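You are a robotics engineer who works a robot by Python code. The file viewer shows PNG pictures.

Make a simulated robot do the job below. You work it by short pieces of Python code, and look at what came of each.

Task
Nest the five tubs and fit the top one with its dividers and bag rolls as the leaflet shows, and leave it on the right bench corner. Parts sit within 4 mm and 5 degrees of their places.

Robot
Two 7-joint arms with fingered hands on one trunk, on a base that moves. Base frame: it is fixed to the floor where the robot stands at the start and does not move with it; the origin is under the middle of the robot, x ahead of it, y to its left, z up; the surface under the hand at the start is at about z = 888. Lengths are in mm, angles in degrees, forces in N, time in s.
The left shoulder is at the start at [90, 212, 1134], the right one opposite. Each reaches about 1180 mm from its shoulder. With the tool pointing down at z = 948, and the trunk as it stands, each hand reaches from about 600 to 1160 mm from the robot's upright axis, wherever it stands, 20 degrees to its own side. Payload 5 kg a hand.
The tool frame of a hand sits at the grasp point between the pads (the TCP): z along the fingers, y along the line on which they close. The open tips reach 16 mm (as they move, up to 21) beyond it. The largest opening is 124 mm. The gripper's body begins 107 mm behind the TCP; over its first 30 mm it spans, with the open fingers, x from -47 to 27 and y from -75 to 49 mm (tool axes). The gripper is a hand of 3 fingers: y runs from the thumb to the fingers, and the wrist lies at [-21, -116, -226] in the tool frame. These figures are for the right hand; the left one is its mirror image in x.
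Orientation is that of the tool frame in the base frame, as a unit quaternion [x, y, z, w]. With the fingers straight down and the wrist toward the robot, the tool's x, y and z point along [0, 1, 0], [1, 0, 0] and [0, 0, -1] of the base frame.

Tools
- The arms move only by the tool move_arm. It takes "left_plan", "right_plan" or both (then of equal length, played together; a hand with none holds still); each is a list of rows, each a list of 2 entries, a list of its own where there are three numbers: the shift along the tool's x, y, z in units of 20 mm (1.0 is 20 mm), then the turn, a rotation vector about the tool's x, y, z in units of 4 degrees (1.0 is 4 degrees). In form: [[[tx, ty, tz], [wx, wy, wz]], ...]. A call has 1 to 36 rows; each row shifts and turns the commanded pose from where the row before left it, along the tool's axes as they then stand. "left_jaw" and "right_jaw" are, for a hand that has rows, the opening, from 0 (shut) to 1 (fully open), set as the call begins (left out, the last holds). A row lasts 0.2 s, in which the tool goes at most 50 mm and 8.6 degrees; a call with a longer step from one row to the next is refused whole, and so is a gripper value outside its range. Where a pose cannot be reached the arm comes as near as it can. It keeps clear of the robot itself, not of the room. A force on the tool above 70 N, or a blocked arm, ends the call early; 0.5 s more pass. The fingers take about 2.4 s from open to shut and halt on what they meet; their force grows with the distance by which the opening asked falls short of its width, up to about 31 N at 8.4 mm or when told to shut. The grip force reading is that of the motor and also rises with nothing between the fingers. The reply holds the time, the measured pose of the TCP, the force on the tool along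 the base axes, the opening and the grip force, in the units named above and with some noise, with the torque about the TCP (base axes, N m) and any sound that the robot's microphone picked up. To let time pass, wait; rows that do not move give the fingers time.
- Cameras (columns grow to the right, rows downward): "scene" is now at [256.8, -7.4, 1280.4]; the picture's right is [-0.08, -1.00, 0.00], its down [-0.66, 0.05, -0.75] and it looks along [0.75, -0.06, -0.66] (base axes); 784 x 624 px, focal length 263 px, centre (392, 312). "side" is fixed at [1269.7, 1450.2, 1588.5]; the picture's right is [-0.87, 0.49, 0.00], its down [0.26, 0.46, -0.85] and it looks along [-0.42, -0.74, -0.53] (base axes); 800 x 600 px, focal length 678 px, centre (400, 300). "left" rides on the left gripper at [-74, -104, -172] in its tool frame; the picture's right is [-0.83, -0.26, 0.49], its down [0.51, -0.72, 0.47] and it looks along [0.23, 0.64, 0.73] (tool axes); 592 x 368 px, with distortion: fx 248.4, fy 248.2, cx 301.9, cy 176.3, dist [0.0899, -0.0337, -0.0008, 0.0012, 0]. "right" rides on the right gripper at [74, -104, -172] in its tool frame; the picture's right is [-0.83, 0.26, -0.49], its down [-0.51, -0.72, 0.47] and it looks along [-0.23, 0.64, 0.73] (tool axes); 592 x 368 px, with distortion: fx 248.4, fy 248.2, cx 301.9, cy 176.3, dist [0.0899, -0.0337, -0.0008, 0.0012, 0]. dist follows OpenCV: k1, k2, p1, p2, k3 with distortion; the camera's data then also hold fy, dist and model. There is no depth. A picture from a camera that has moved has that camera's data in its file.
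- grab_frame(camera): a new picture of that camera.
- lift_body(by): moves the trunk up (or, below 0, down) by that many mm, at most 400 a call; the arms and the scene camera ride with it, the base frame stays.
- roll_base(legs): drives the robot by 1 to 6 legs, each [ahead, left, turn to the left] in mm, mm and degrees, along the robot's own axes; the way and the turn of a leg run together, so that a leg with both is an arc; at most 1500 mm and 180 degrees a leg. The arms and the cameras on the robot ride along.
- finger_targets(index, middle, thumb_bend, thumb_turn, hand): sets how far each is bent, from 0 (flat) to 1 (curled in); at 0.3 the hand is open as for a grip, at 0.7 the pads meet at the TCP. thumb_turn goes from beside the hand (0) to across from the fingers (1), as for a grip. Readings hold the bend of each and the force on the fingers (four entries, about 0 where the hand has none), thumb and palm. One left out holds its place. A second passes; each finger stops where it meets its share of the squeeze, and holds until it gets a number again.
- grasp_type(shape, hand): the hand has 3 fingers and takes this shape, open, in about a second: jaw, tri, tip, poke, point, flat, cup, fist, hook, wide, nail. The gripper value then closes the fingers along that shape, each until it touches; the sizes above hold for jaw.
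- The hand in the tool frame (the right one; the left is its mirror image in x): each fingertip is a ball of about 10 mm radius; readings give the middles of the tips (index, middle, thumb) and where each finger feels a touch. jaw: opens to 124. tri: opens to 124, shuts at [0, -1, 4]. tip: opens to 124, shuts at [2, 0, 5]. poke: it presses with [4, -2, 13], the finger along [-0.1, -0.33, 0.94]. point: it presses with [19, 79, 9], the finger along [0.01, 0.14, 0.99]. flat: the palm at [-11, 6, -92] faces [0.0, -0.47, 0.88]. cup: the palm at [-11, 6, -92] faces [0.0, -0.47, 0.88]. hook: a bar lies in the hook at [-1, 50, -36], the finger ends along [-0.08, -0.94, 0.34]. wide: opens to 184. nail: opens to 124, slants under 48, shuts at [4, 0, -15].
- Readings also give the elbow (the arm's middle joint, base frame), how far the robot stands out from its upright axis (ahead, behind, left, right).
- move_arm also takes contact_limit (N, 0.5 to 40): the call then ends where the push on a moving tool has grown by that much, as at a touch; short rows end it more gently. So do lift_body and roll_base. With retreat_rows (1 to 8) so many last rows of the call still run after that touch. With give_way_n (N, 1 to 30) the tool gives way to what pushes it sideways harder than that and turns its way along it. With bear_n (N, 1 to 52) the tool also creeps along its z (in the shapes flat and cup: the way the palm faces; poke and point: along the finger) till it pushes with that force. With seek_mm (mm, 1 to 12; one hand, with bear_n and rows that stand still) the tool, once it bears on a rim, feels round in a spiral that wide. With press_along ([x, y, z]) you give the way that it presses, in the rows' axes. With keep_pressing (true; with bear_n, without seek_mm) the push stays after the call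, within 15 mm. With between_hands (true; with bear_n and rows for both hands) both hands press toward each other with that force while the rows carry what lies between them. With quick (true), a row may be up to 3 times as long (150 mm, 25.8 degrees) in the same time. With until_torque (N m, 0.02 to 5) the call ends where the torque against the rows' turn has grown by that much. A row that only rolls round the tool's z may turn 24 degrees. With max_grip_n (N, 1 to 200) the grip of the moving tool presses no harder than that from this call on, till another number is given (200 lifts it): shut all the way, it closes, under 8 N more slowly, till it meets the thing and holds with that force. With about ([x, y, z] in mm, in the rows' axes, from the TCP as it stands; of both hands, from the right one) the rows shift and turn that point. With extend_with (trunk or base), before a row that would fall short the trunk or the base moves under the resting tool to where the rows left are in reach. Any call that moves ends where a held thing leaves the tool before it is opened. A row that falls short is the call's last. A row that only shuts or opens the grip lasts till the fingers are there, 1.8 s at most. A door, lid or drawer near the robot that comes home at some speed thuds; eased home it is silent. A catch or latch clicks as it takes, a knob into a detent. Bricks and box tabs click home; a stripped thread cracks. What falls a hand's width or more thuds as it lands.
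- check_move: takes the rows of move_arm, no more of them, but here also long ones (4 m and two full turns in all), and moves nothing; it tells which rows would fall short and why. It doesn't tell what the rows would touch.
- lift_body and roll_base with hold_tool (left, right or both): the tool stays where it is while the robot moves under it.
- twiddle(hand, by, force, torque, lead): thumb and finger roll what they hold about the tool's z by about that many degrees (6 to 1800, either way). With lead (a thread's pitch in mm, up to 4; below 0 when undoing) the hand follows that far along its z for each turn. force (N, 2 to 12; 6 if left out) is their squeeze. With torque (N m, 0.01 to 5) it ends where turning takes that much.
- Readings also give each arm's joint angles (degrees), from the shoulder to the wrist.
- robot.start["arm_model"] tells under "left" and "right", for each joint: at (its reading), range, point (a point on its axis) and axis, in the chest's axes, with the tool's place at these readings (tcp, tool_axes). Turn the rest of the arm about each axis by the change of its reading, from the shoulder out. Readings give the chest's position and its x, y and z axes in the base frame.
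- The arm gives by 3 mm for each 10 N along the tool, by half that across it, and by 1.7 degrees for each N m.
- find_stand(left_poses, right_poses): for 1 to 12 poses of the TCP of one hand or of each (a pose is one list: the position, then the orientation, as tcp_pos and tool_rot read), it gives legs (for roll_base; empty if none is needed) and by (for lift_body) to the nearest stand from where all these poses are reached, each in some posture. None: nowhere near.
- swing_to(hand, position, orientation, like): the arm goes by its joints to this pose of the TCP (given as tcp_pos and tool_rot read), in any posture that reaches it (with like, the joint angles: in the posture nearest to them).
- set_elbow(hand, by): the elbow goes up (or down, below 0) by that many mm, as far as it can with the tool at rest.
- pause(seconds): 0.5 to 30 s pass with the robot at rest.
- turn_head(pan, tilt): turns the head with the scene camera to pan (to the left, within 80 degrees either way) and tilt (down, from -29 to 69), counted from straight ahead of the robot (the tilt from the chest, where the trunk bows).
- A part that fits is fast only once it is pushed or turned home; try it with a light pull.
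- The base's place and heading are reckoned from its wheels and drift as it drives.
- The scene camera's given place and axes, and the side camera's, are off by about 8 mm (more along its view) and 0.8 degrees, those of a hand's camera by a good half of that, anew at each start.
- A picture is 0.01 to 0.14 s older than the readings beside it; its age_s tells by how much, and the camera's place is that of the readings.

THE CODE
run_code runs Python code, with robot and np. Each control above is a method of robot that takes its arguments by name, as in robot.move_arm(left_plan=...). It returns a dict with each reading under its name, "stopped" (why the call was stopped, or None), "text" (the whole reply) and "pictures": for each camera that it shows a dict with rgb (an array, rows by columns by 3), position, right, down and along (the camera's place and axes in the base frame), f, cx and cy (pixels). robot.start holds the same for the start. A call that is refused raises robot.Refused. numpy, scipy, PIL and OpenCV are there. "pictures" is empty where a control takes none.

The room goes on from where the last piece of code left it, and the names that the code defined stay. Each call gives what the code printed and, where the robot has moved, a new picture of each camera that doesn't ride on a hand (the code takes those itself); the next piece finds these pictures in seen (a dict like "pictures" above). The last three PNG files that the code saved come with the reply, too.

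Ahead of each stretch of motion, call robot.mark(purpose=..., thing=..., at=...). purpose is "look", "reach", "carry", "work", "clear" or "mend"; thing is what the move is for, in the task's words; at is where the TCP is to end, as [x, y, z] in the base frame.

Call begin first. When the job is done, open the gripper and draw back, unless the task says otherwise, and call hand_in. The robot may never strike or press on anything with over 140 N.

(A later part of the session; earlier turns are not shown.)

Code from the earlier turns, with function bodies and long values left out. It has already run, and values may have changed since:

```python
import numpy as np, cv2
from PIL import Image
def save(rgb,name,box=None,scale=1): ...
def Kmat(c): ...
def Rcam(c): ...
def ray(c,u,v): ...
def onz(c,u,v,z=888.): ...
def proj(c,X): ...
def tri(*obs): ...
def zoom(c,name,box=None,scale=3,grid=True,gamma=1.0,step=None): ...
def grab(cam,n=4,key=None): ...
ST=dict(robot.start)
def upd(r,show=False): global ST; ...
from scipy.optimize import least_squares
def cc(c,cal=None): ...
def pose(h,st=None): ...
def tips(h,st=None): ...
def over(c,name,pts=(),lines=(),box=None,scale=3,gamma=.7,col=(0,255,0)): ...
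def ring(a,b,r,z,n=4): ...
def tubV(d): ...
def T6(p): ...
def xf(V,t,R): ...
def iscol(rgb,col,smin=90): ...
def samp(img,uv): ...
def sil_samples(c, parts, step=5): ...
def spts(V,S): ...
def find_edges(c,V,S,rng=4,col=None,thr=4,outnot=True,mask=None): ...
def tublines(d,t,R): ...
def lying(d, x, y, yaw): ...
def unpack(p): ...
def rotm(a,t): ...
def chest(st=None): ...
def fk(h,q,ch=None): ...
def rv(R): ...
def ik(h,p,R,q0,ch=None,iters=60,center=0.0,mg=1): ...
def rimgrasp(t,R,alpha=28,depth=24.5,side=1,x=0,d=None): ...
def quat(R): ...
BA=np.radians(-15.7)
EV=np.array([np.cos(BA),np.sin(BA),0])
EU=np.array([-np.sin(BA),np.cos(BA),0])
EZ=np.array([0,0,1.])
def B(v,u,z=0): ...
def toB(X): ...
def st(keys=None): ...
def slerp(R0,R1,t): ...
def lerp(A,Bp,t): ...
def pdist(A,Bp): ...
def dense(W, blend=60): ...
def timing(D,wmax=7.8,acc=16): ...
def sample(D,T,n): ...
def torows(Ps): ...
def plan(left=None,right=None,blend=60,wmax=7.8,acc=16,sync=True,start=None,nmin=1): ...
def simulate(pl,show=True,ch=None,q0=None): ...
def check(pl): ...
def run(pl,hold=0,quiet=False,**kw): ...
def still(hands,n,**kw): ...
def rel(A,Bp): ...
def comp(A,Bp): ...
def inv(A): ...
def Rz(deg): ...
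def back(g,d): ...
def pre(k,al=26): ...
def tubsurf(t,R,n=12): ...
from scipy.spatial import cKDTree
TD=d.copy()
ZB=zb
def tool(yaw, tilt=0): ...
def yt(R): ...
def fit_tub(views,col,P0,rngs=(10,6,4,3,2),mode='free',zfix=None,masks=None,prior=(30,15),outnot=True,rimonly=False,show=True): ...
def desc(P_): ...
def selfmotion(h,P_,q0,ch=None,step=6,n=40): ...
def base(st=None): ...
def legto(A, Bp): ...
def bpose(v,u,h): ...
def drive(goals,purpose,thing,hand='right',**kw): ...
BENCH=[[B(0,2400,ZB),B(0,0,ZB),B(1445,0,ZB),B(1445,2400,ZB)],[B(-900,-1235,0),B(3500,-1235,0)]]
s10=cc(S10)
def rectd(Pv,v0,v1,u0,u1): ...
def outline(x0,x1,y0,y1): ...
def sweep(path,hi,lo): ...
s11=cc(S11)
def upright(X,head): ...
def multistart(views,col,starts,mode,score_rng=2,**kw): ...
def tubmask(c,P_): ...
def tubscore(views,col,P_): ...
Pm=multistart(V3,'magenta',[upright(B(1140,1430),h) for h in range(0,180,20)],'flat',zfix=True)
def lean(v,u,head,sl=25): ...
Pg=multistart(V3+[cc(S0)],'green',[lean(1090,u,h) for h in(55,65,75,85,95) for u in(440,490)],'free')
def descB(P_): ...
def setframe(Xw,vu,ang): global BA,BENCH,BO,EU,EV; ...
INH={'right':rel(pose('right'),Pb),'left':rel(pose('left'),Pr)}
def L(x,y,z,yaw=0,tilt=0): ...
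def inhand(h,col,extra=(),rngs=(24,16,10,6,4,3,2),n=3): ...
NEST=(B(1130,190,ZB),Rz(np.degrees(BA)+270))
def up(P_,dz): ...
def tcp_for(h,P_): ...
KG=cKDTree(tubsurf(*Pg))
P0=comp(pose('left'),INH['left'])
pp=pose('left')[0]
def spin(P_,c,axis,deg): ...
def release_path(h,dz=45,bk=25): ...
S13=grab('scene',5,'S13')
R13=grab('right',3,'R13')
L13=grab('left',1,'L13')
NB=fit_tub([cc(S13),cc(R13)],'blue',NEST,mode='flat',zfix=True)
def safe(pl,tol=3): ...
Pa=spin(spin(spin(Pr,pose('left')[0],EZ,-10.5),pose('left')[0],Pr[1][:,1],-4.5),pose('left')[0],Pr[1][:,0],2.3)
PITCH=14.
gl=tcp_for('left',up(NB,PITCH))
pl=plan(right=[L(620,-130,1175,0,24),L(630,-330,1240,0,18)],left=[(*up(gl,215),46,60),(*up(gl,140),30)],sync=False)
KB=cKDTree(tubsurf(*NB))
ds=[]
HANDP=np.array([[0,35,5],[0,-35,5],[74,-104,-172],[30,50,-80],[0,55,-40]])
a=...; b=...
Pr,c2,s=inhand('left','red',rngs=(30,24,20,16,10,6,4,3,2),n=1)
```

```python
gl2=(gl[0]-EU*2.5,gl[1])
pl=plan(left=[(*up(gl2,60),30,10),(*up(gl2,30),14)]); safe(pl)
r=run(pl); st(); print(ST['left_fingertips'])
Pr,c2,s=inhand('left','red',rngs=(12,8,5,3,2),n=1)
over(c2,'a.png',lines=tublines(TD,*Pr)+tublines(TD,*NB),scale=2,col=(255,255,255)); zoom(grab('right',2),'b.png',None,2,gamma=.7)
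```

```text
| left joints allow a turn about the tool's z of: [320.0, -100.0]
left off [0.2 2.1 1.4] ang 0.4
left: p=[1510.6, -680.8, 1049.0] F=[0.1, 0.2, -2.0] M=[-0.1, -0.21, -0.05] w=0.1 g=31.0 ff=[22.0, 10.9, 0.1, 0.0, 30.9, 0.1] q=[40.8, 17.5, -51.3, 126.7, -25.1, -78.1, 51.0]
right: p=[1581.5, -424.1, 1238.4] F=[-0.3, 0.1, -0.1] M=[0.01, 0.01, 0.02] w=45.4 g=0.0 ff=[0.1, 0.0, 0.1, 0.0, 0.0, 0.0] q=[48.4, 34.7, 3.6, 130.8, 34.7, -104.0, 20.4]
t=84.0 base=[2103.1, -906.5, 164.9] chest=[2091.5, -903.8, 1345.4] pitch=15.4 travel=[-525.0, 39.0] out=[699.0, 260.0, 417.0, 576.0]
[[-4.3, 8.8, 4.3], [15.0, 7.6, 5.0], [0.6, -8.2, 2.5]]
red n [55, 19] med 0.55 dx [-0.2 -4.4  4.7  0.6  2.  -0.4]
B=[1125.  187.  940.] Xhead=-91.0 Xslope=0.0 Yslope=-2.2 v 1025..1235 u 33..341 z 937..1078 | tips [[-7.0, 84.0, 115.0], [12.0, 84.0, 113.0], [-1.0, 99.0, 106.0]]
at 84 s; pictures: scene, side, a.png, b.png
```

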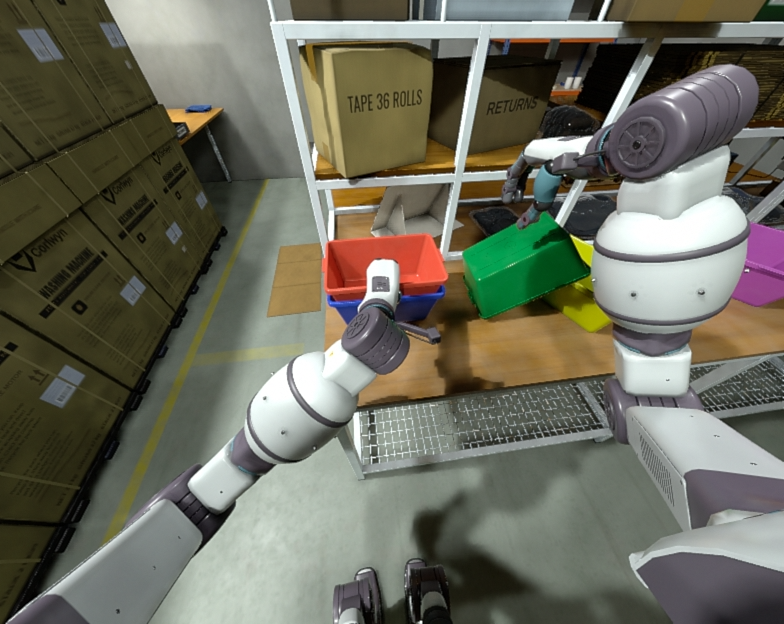

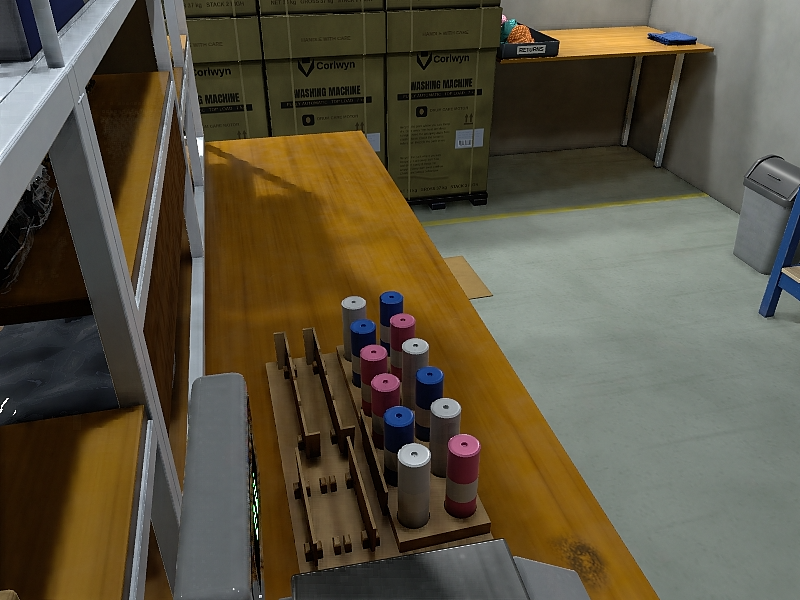

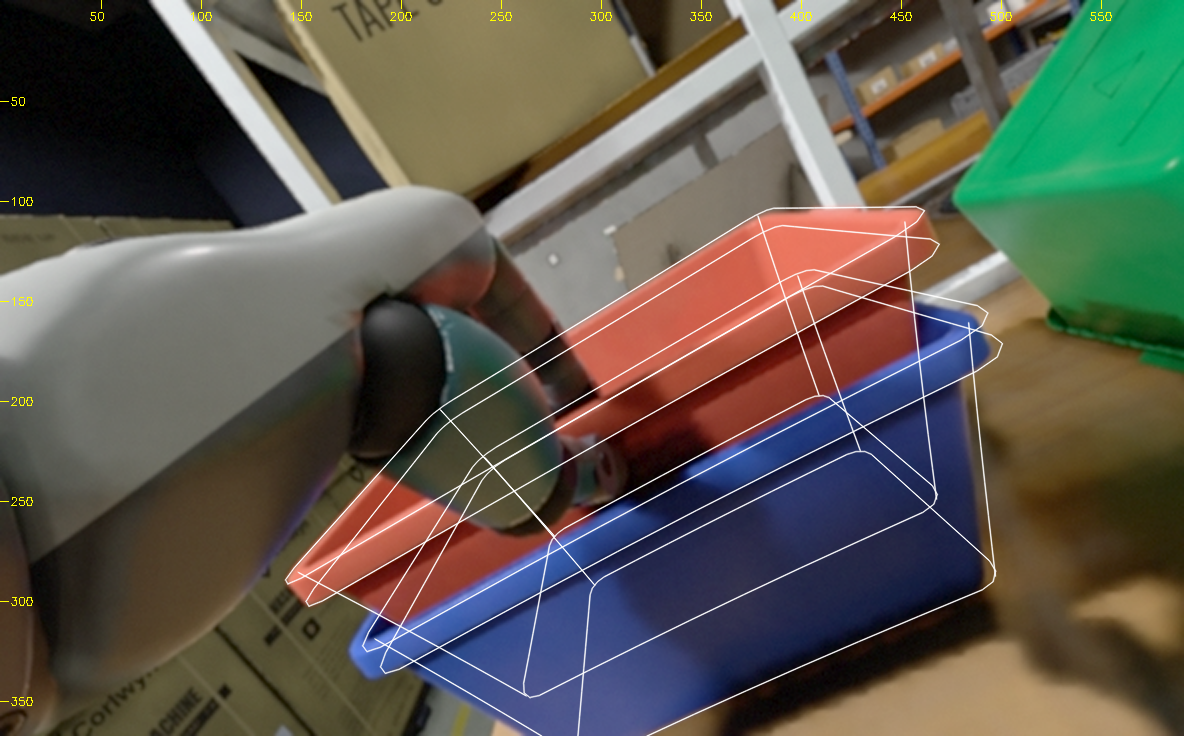

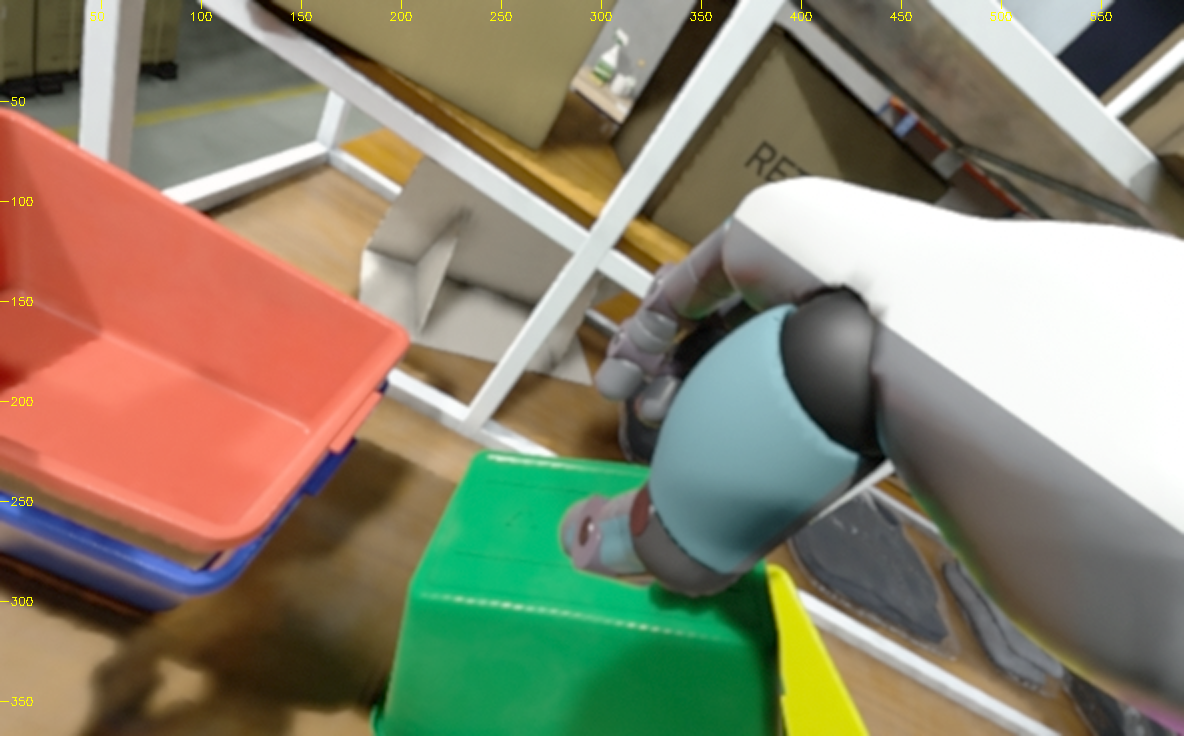

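```python
p0=pose('left')
robot.mark(purpose='clear',thing='red tub',at=L(700,380,1270)[0].tolist())
r=run({'left':[p0,up(p0,-2),up(p0,-2),up(p0,0),up(p0,3)]},hold=1,left_jaw=.36,quiet=True); print(ST['left_grip_width'],ST['left_wrist_force'])
zoom(grab('left',2),'a.png',None,2,gamma=.7); zoom(grab('right',2),'b.png',None,2,gamma=.7)
```

```text
| left joints allow a turn about the tool's z of: [320.0, -100.0]
40.3 [0.2, -0.6, -0.4]
at 85 s; pictures: scene, side, a.png, b.png
```

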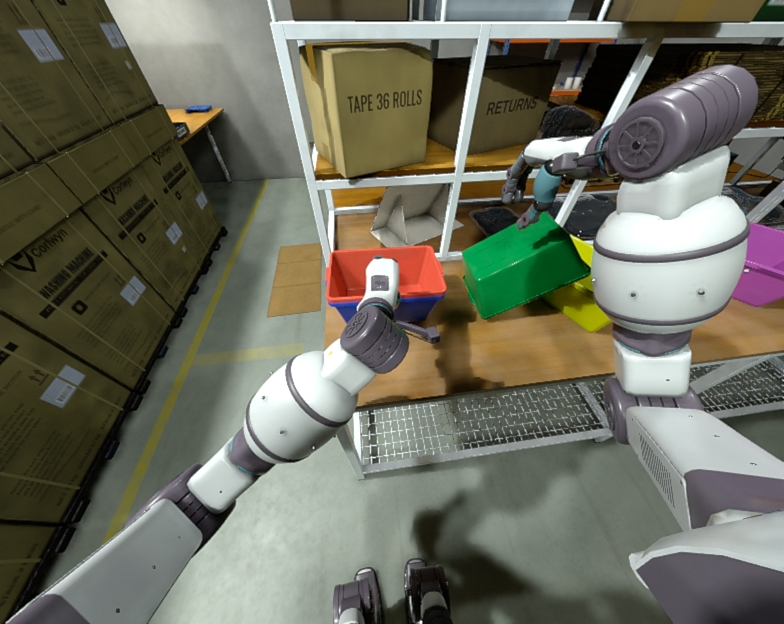

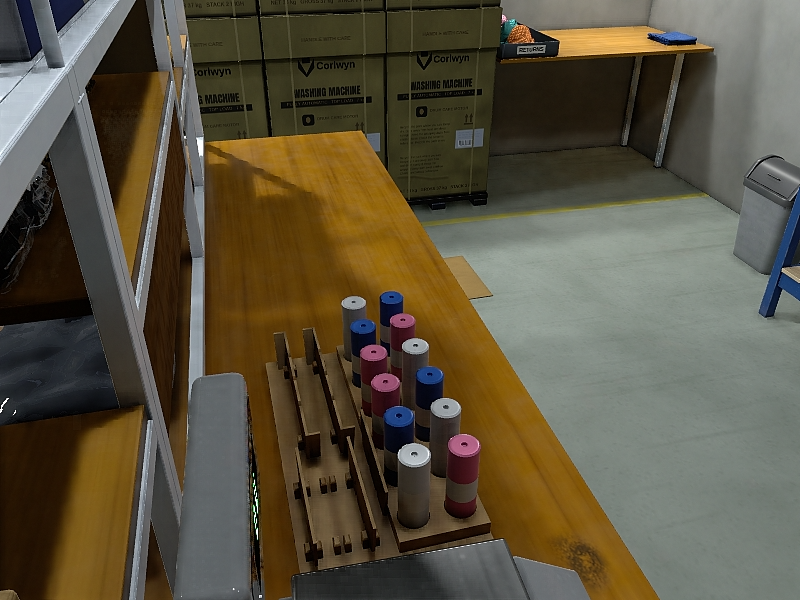

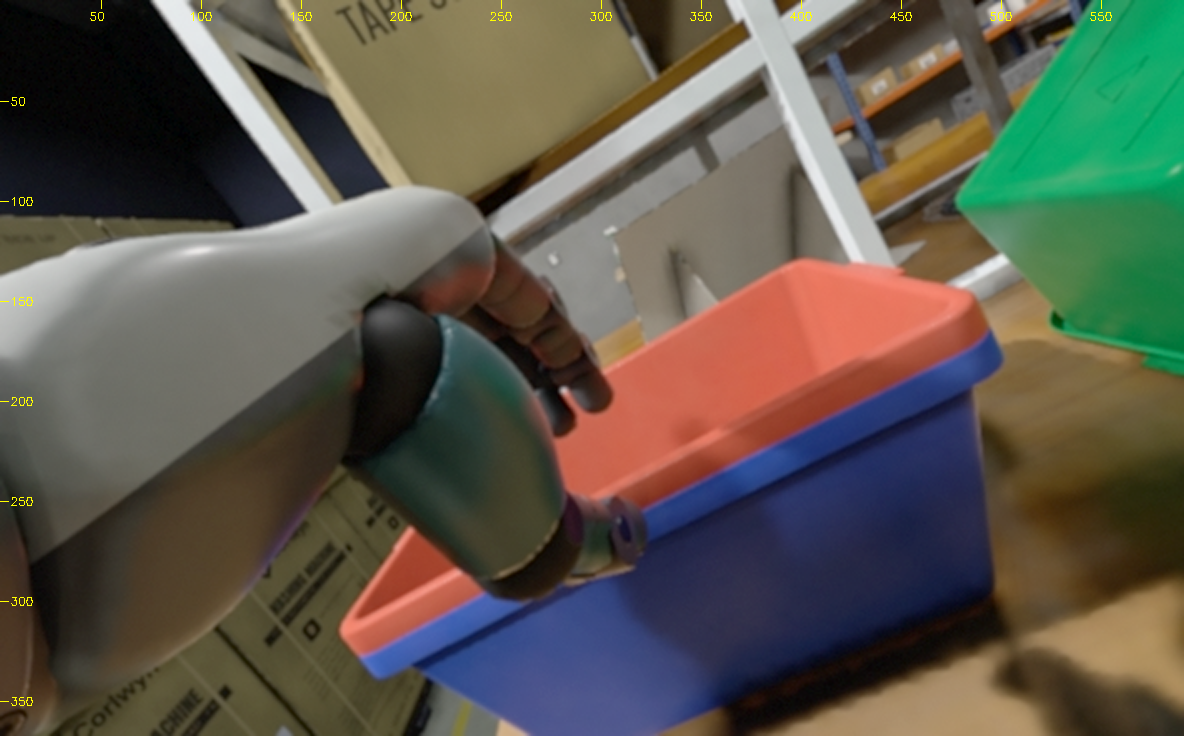

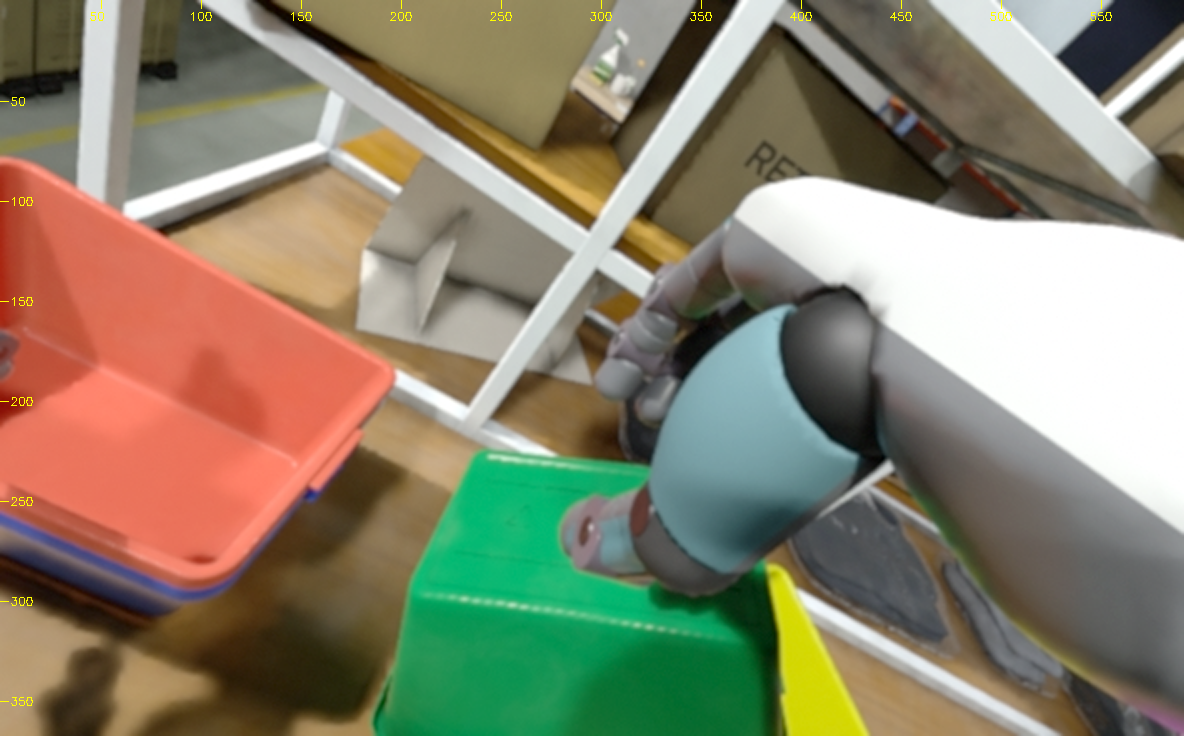

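```python
L14=grab('left',3,'L14');R14=grab('right',3,'R14'); s13=cc(S13)
Pg=fit_tub([s13,cc(L14),cc(R14),cc(R13)],'green',Pg,rngs=(16,10,6,4,3,2))
Py=multistart([s13,cc(R14),s11],'yellow',[upright(B(1170,810),np.degrees(BA)+h) for h in(0,15,30,45)],'flat',zfix=True)
Pm=fit_tub([s13,s11],'magenta',Pm,mode='flat',zfix=True)
NB=fit_tub([cc(L14),cc(R14),cc(grab('scene',3))],'blue',NB,mode='flat',zfix=True,rngs=(5,3,2))
for P_ in(Pg,Py,Pm,NB): print(descB(P_))
Ls=sum([tublines(TD,*P_) for P_ in(Pm,Py,Pg)],[])
over(s13,'a.png',lines=Ls,box=(440,190,784,350),scale=4,col=(255,255,255)); over(cc(R14),'b.png',lines=Ls+tublines(TD,*NB),scale=2,col=(255,255,255))
CHL=rel(base(),chest())
def at_stand(v,u,h): x,y,hh=bpose(v,u,h); Bs=(np.array([x,y,0]),Rz(hh)); return Bs,comp(Bs,CHL)
def basegrasp(P_,depth=26,side=1):
    t,R=P_; z=R[:,2]; y=R[:,1]*side; return t+z*(depth+4),np.c_[np.cross(y,z),y,z]
for u in(900,1000):
    Bs,ch=at_stand(1835,u,180)
    sd=1 if Pm[1][:,1]@EV>0 else -1; gm=rimgrasp(*Pm,alpha=30,side=sd)
    sg=1 if Pg[1][:,1]@EV<0 else -1; gg=basegrasp(Pg,side=sg)
    for h,G in(('right',gm),('left',gg)):
        q,e1,e2=ik(h,*G,[45,30,-20,120,20,-90,20],ch,center=.1); print(u,h,rel(Bs,G)[0],yt(rel(Bs,G)[1]),q.round(0),round(e1,1),xf(fk(h,q,ch)[2][[3,5]],*inv(Bs)).round(0).tolist())
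```

```text
green n [61, 63, 72, 22] med 0.58 dx [ 1.7 16.5 -6.1  2.3 -0.8 -1.7]
yellow [np.float64(0.66), np.float64(0.66), np.float64(0.66), np.float64(0.66)]
magenta n [47, 17] med 0.38 dx [  3.8 -11.5   0.    0.    0.    0.2]
blue n [72, 27, 21] med 0.34 dx [ 0.2 -2.4  0.   0.   0.  -1.2]
B=[1132.  537. 1084.] Xhead=89.2 Xslope=30.7 Yslope=-0.5 v 1028..1235 u 433..738 z 890..1147
B=[1184.  779.  889.] Xhead=24.3 Xslope=0.0 Yslope=0.0 v 1008..1359 u 629..929 z 889..1024
B=[1174. 1405.  889.] Xhead=126.7 Xslope=0.0 Yslope=0.0 v 1008..1340 u 1229..1581 z 889..1024
B=[1129.  190.  889.] Xhead=-92.2 Xslope=0.0 Yslope=0.0 v 1021..1236 u 34..346 z 889..1024
900 right [ 586.2 -560.5 1003. ] (np.float64(36.7), np.float64(30.0), np.float64(0.0)) [  5.  51.  27.  97. 104. -60. -56.] 0.0 [[10.0, -592.0, 1049.0], [428.0, -705.0, 1140.0]]
900 left [ 703.1  347.4 1058.6] (np.float64(-0.8), np.float64(0.6), np.float64(-30.7)) [ 39.  40.   0. 103.  63. -80.  23.] 0.0 [[205.0, 521.0, 1019.0], [587.0, 482.0, 1241.0]]
1000 right [ 586.2 -460.5 1003. ] (np.float64(36.7), np.float64(30.0), np.float64(0.0)) [  1.  51.  22. 109.  97. -50. -45.] 0.0 [[-6.0, -593.0, 1052.0], [428.0, -605.0, 1140.0]]
1000 left [ 703.1  447.4 1058.6] (np.float64(-0.8), np.float64(0.6), np.float64(-30.7)) [ 38.  45.   5.  95.  71. -79.  14.] 0.0 [[190.0, 555.0, 1046.0], [587.0, 582.0, 1241.0]]
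at 85 s; pictures: a.png, b.png
```

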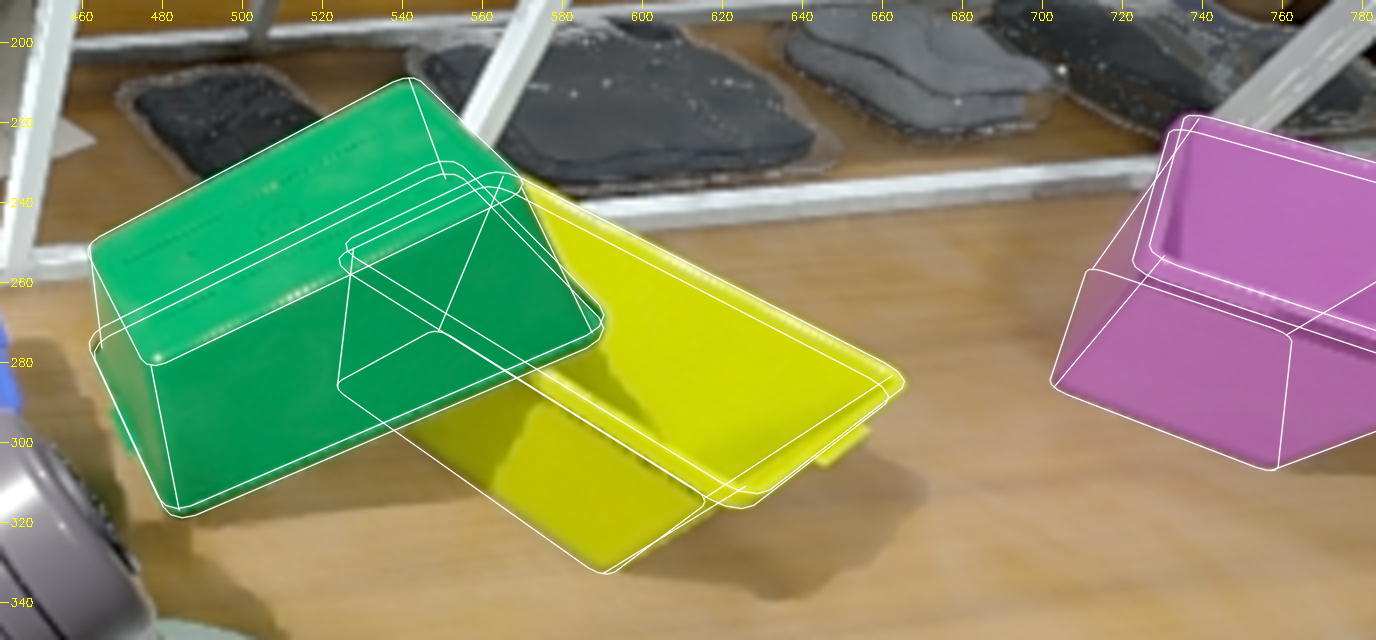

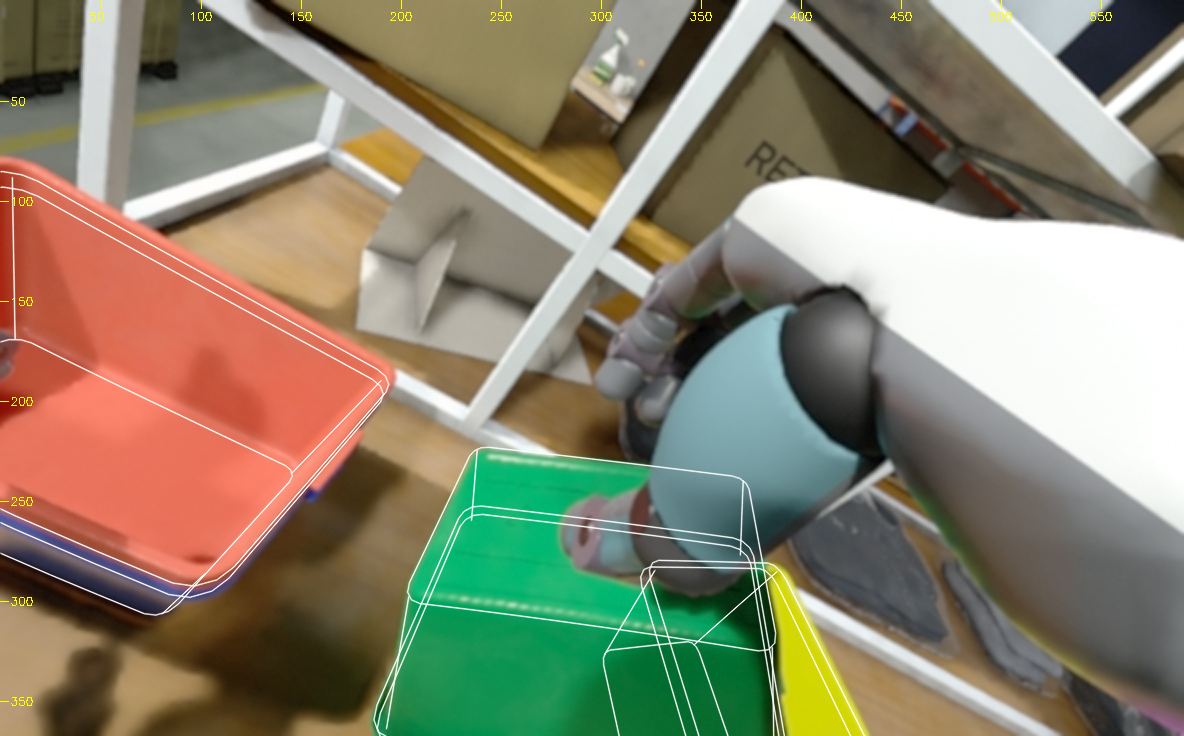

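```python
Bs,ch=at_stand(1835,850,180)
toNow=lambda G:comp(base(),rel(Bs,G))
preg=toNow(back(gg,135)); prem=toNow((gm[0]+[0,0,235],gm[1]))
p0=pose('left')
pl=plan(left=[(*up(p0,70),30,50),preg],right=[prem]); simulate(pl); safe(pl)
KG=cKDTree(np.vstack([tubsurf(*Pg),tubsurf(*up(NB,14))]))
HL=HANDP*[-1,1,1]
print(np.array([[KG.query(xf(HANDP,*a))[0].min(),KG.query(xf(HL,*b))[0].min()] for a,b in zip(pl['right'],pl['left'])]).T.round(0))
robot.mark(purpose='reach',thing='green tub and magenta tub',at=gg[0].tolist())
r=run(pl)
r=upd(robot.grasp_type(shape='wide',hand='left')); print(ST['left_fingertips'],ST['left_grip_width']); st()
```

```text
left 14 rows err [0. 0.] q end [ 50.  54.  -9. 103.  75. -78.  31.] margin [107.  38.  97.  11.  89.  30. 123.] elbow [ 1735. -1423.  1124.]
right 14 rows err [0. 0.] q end [ 21.  60.  34.  95. 103. -77. -39.] margin [ 87.  63. 113.  13.  61.  15. 133.] elbow [2187. -271. 1122.]
[[171. 167. 162. 153. 142. 131. 119. 111. 109. 109. 113. 121. 129. 134. 139.]
 [ 17.  17.  32.  58.  69.  75.  82.  96. 123. 156. 194. 234. 270. 293. 305.]]
| left joints allow a turn about the tool's z of: [180.0, -160.0] right joints allow a turn about the tool's z of: [200.0, -140.0]
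left off [-1.7 -2.9 -1.9] ang 0.2
right off [1.2 1.4 1.9] ang 0.2
[[-9.2, 99.2, -17.8], [15.1, 97.6, -14.3], [1.1, -102.1, -17.2]] 175.4
left: p=[1327.3, -1079.9, 1172.5] F=[-0.1, 0.4, -0.3] M=[-0.01, 0.01, 0.01] w=175.4 g=0.0 ff=[0.1, 0.0, 0.0, 0.0, 0.0, 0.1] q=[48.9, 44.1, 0.0, 102.7, 67.9, -87.8, 27.8]
right: p=[1697.1, -163.3, 1239.6] F=[0.5, 0.9, -0.1] M=[-0.01, -0.01, -0.01] w=45.4 g=0.2 ff=[0.0, 0.1, 0.1, 0.1, 0.0, 0.1] q=[39.6, 44.5, 38.6, 95.3, 85.4, -97.8, -37.6]
t=89.6 base=[2103.1, -906.5, 164.9] chest=[2092.4, -903.4, 1346.4] pitch=15.3 travel=[-525.0, 39.0] out=[828.0, 260.0, 636.0, 824.0]
at 90 s; pictures: scene, side
```

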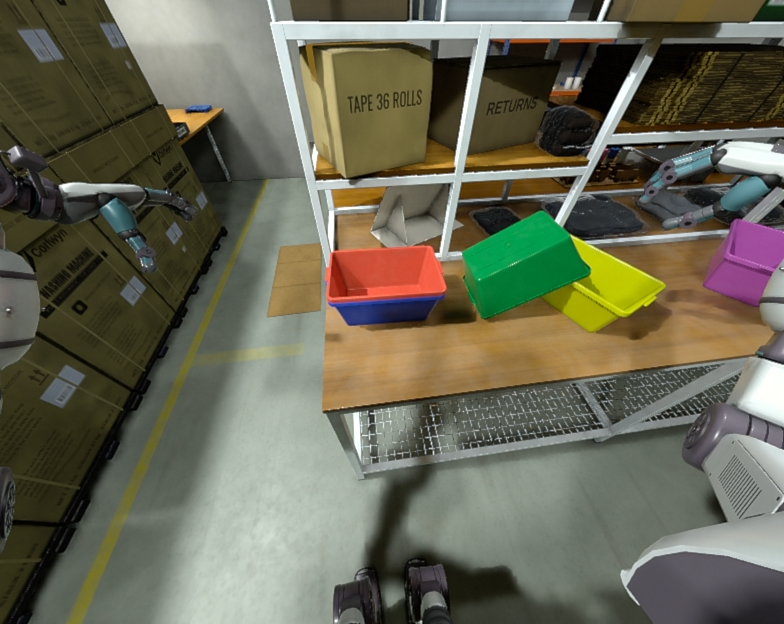

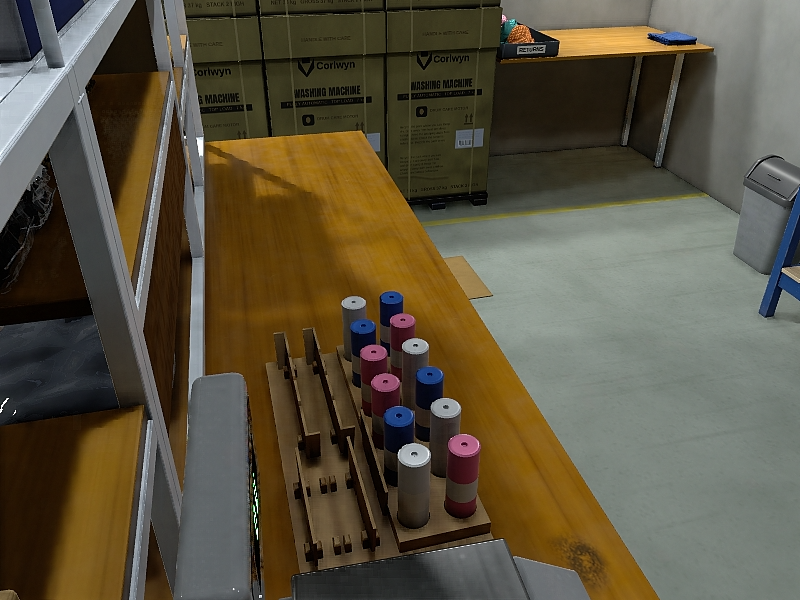

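```python
S15=grab('scene',5,'S15'); s15=cc(S15)
def fit_lines(c,segs,rng=(6,3,2)):
    # refit bench frame (x,y,heading) on given segments in bench coords
    x=np.zeros(3)
    def W(x): 
        a=BA+np.radians(x[2]); ev=np.array([np.cos(a),np.sin(a),0]); eu=np.array([-np.sin(a),np.cos(a),0]); o=B(*cen)+[x[0],x[1],0]
        return np.array([o+ev*(q[0]-cen[0])+eu*(q[1]-cen[1])+EZ*q[2] for sg_ in segs for q in sg_])
    cen=np.mean([q[:2] for sg_ in segs for q in sg_],0)
    S=np.array([(2*i,2*i+1,t) for i in range(len(segs)) for t in np.linspace(0,1,40)])
    for r_ in rng:
        S2,e,n=find_edges(c,W(x),S,r_)
        sol=least_squares(lambda x:np.r_[((proj(c,spts(W(x),S2))-e)*n).sum(1)/.5,x/[40,40,3]],x,loss='cauchy'); x=sol.x
    print('frame shift',x.round(2),len(S2),np.median(np.abs(sol.fun)).round(2)); return B(*cen)+[x[0],x[1],0],cen,np.degrees(BA)+x[2]
fr=fit_lines(s15,[[(1440,10,ZB),(1440,750,ZB)],[(1430,0,ZB),(1250,0,ZB)]]); setframe(*fr); print(toB(base()[0]),ST['robot x, y, heading'][2]-np.degrees(BA))
over(s15,'c.png',lines=BENCH,box=(280,300,784,450),scale=2.5)
r=drive([bpose(1835,845,180)],'reach','green tub and magenta tub','left'); st(); print(toB(base()[0]))
S16=grab('scene',5,'S16');L16=grab('left',3,'L16');R16=grab('right',3,'R16');V=[cc(S16),cc(L16),cc(R16)]
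Pg=fit_tub(V[:2],'green',Pg,rngs=(20,14,10,6,4,3,2));Py=fit_tub(V,'yellow',Py,mode='flat',zfix=True,rngs=(16,10,6,4,3,2));Pm=fit_tub([V[0],V[2]],'magenta',Pm,mode='flat',zfix=True,rngs=(16,10,6,4,3,2))
for P_ in(Pg,Py,Pm): print(descB(P_))
Ls=sum([tublines(TD,*P_) for P_ in(Pm,Py,Pg)],[])
over(V[0],'a.png',lines=Ls+BENCH,box=(120,160,720,420),scale=2.3,col=(255,255,255))
Image.fromarray(np.vstack([over(V[i],None,lines=Ls,scale=1.7,col=(255,255,255)) for i in(1,2)])).save('b.png')
```

```text
frame shift [ 1.7  5.6 -0.3] 80 0.15
[1853.3  116.     0. ] 179.89656732177997
legs [[19.0, -729.0, 0.1]]
[] goal [2274.1 -197.6  165. ] got [2275.0, -201.7, 165.2]
left: p=[1494.6, -374.9, 1173.2] F=[-0.2, 0.2, 0.8] M=[0.04, -0.03, -0.01] w=183.6 g=0.0 ff=[0.1, 0.0, 0.0, 0.0, 0.0, 0.0] q=[48.9, 44.1, 0.0, 102.7, 67.9, -87.8, 27.8]
right: p=[1865.2, 540.5, 1240.0] F=[-0.7, 0.7, 0.1] M=[0.06, 0.01, 0.0] w=45.4 g=0.1 ff=[0.0, 0.1, 0.0, 0.1, 0.1, 0.0] q=[39.6, 44.5, 38.6, 95.3, 85.4, -97.8, -37.6]
t=96.7 base=[2275.0, -201.7, 165.2] chest=[2259.5, -200.3, 1346.2] pitch=15.3 travel=[-525.0, 39.0] out=[832.0, 260.0, 637.0, 823.0]
[1837.   841.2    0. ]
green n [72, 138] med 0.48 dx [ 0.2 -5.3 -1.2 -0.6 -2.4 -1.5]
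yellow n [45, 19, 20] med 0.52 dx [ 0.3 -1.2  0.   0.   0.   0.5]
magenta n [58, 54] med 0.27 dx [-1.5 -1.4  0.   0.   0.   0.4]
B=[1127.  525. 1083.] Xhead=89.5 Xslope=30.7 Yslope=2.0 v 1029..1236 u 419..727 z 887..1147
B=[1181.  771.  889.] Xhead=25.1 Xslope=0.0 Yslope=0.0 v 1006..1357 u 620..922 z 889..1024
B=[1166. 1396.  889.] Xhead=127.3 Xslope=0.0 Yslope=0.0 v 1000..1333 u 1220..1572 z 889..1024
at 97 s; pictures: scene, side, c.png, a.png, b.png
```

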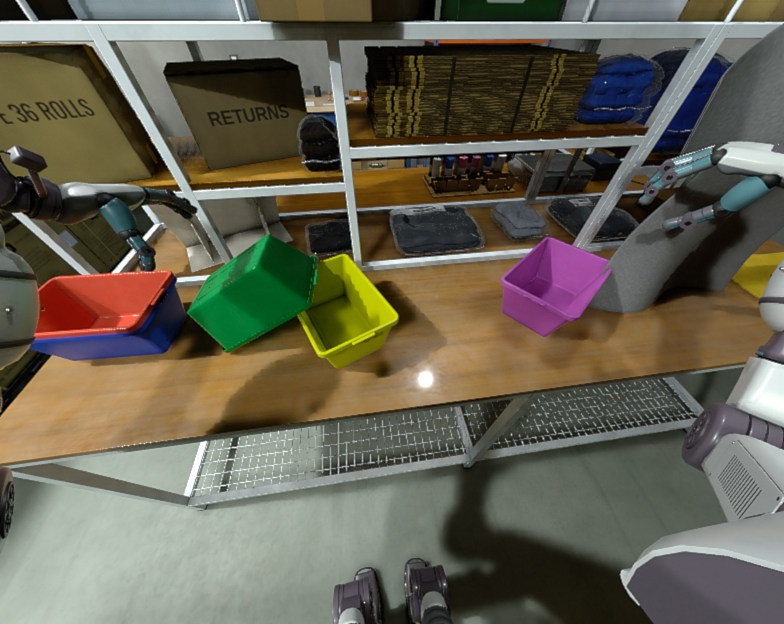

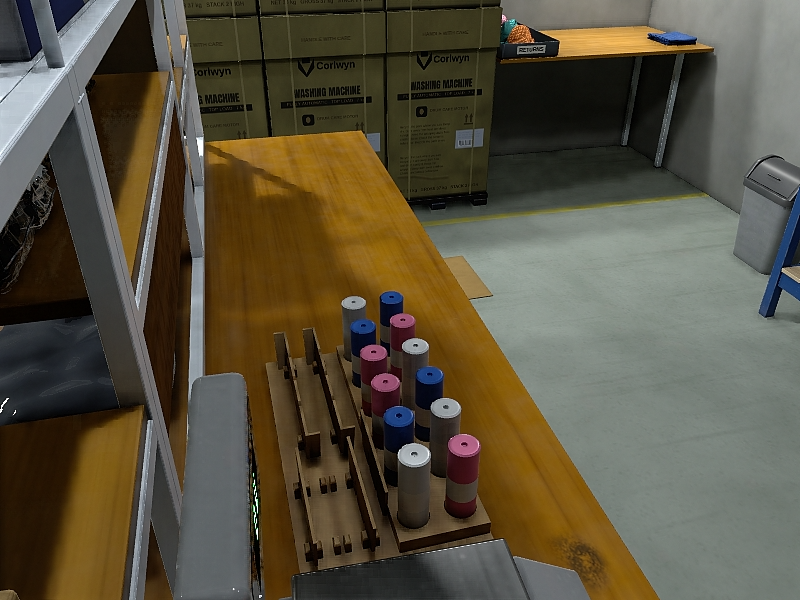

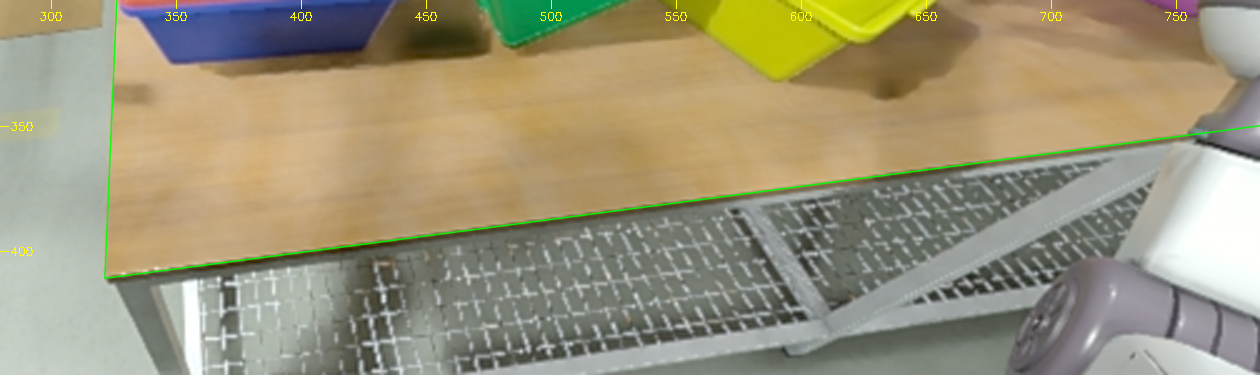

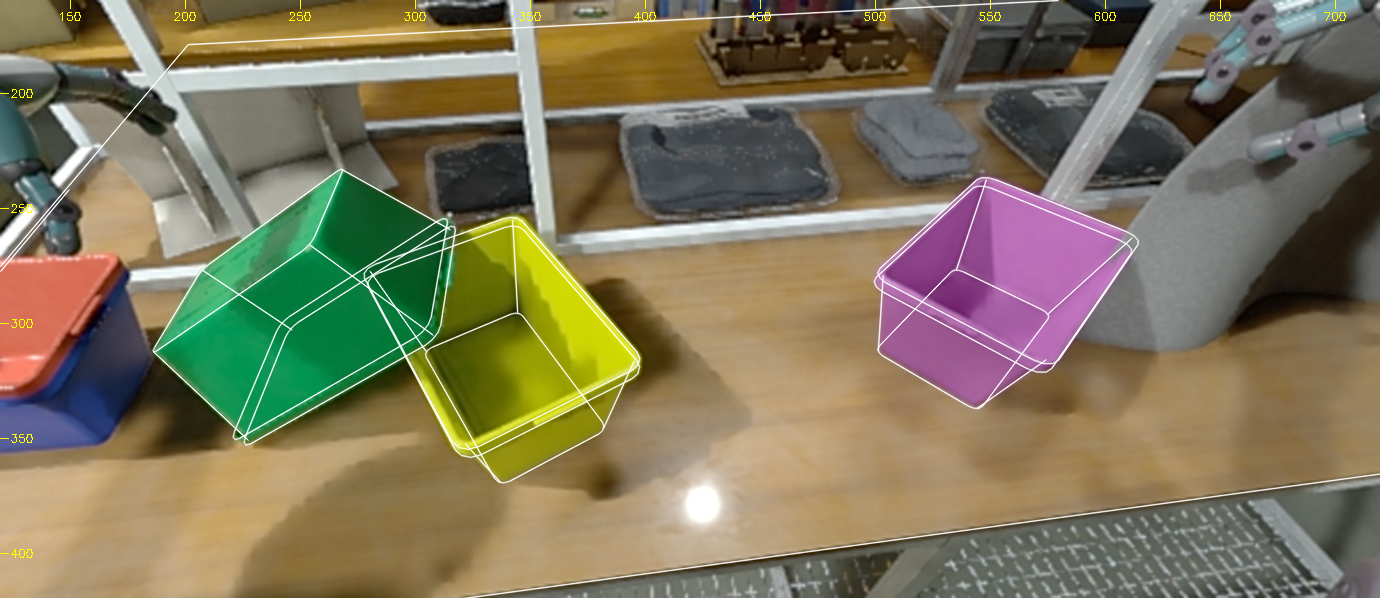

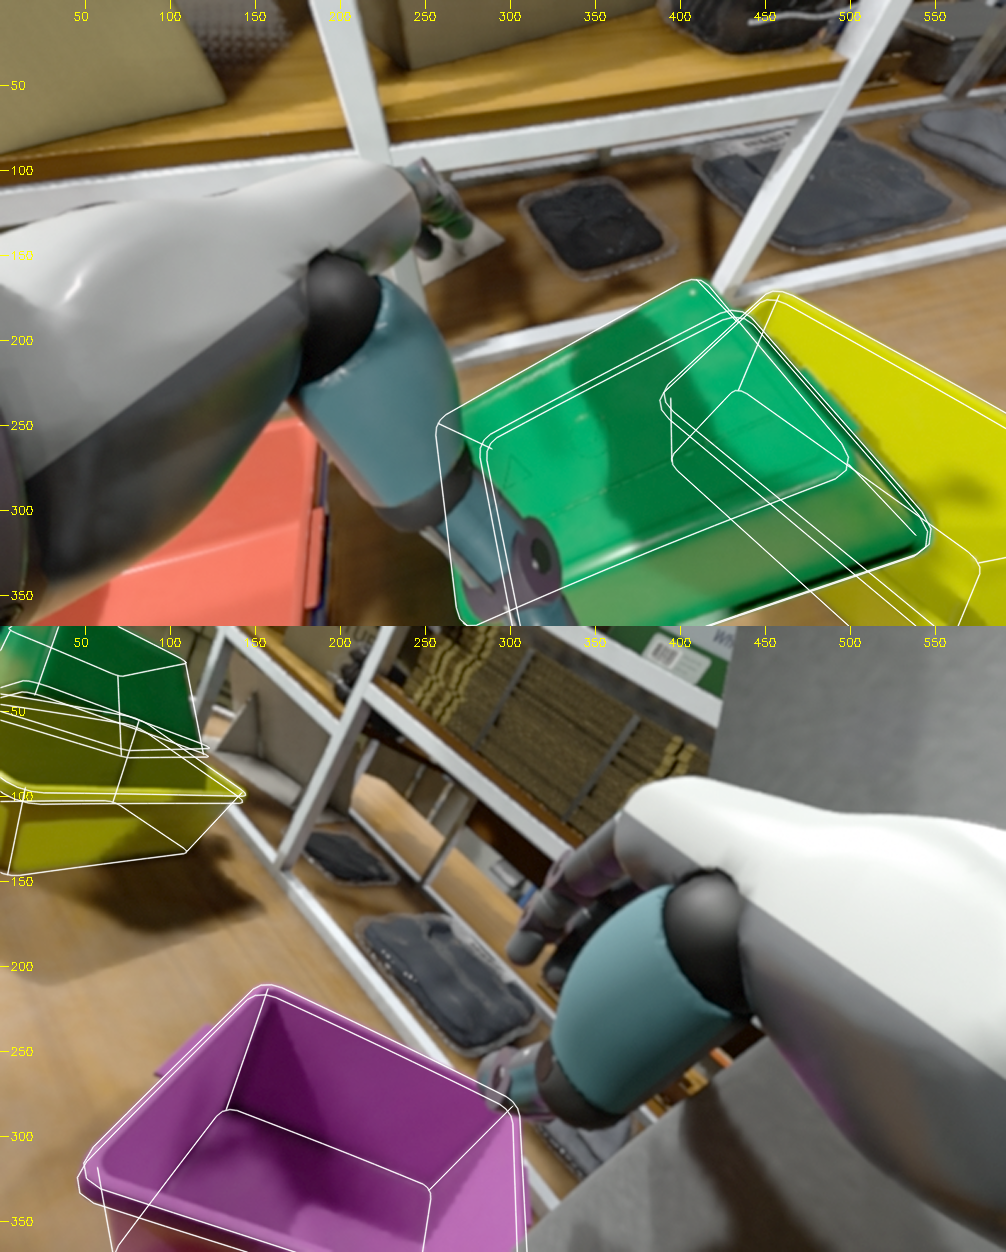

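```python
s16=V[0]
for p_ in [(592,305),(610,310),(625,312),(642,309),(655,297),(675,287),(715,288)]: print(p_,toB(onz(s16,*p_,ZB)))
# side outline of the dummy seen along the aisle, taken at u=1700..1900
for c,pp_ in [(s11,[(407,205),(417,205),(407,190),(417,180),(420,165),(428,130),(422,115),(415,112)]),(s10,[(214,230),(228,233),(217,200),(213,170),(202,145),(195,130)])]:
    for p_ in pp_:
        d_=ray(c,*p_); o=c['position']; X=o+d_*((1750-toB(o)[1])/(d_@EU)); print(p_,toB(X).round(0),end=' ')
    print()
print('hand',toB(pose('right')[0]),'wrist',toB(fk('right',ST['right_joint angles'])[2][5]))
zoom(S16,'a.png',(560,20,784,340),4,gamma=.8)
```

```text
(592, 305) [1194.4 1559.8  889.3]
(610, 310) [1221.7 1601.9  889.3]
(625, 312) [1235.6 1642.3  889.3]
(642, 309) [1231.3 1704.2  889.3]
(655, 297) [1189.  1787.   889.3]
(675, 287) [1155.  1892.4  889.3]
(715, 288) [1177.6 2022.4  889.3]
(407, 205) [1140. 1750.  987.] (417, 205) [1222. 1750.  991.] (407, 190) [1136. 1750. 1099.] (417, 180) [1211. 1750. 1174.] (420, 165) [1228. 1750. 1275.] (428, 130) [1270. 1750. 1490.] (422, 115) [1223. 1750. 1573.] (415, 112) [1174. 1750. 1590.] 
(214, 230) [1130. 1750. 1004.] (228, 233) [1210. 1750.  973.] (217, 200) [1210. 1750. 1200.] (213, 170) [1243. 1750. 1383.] (202, 145) [1227. 1750. 1522.] (195, 130) [1216. 1750. 1600.] 
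hand [1249.1 1452.1 1240. ] wrist [1407.7 1594.9 1378.3]
at 97 s; pictures: a.png
```

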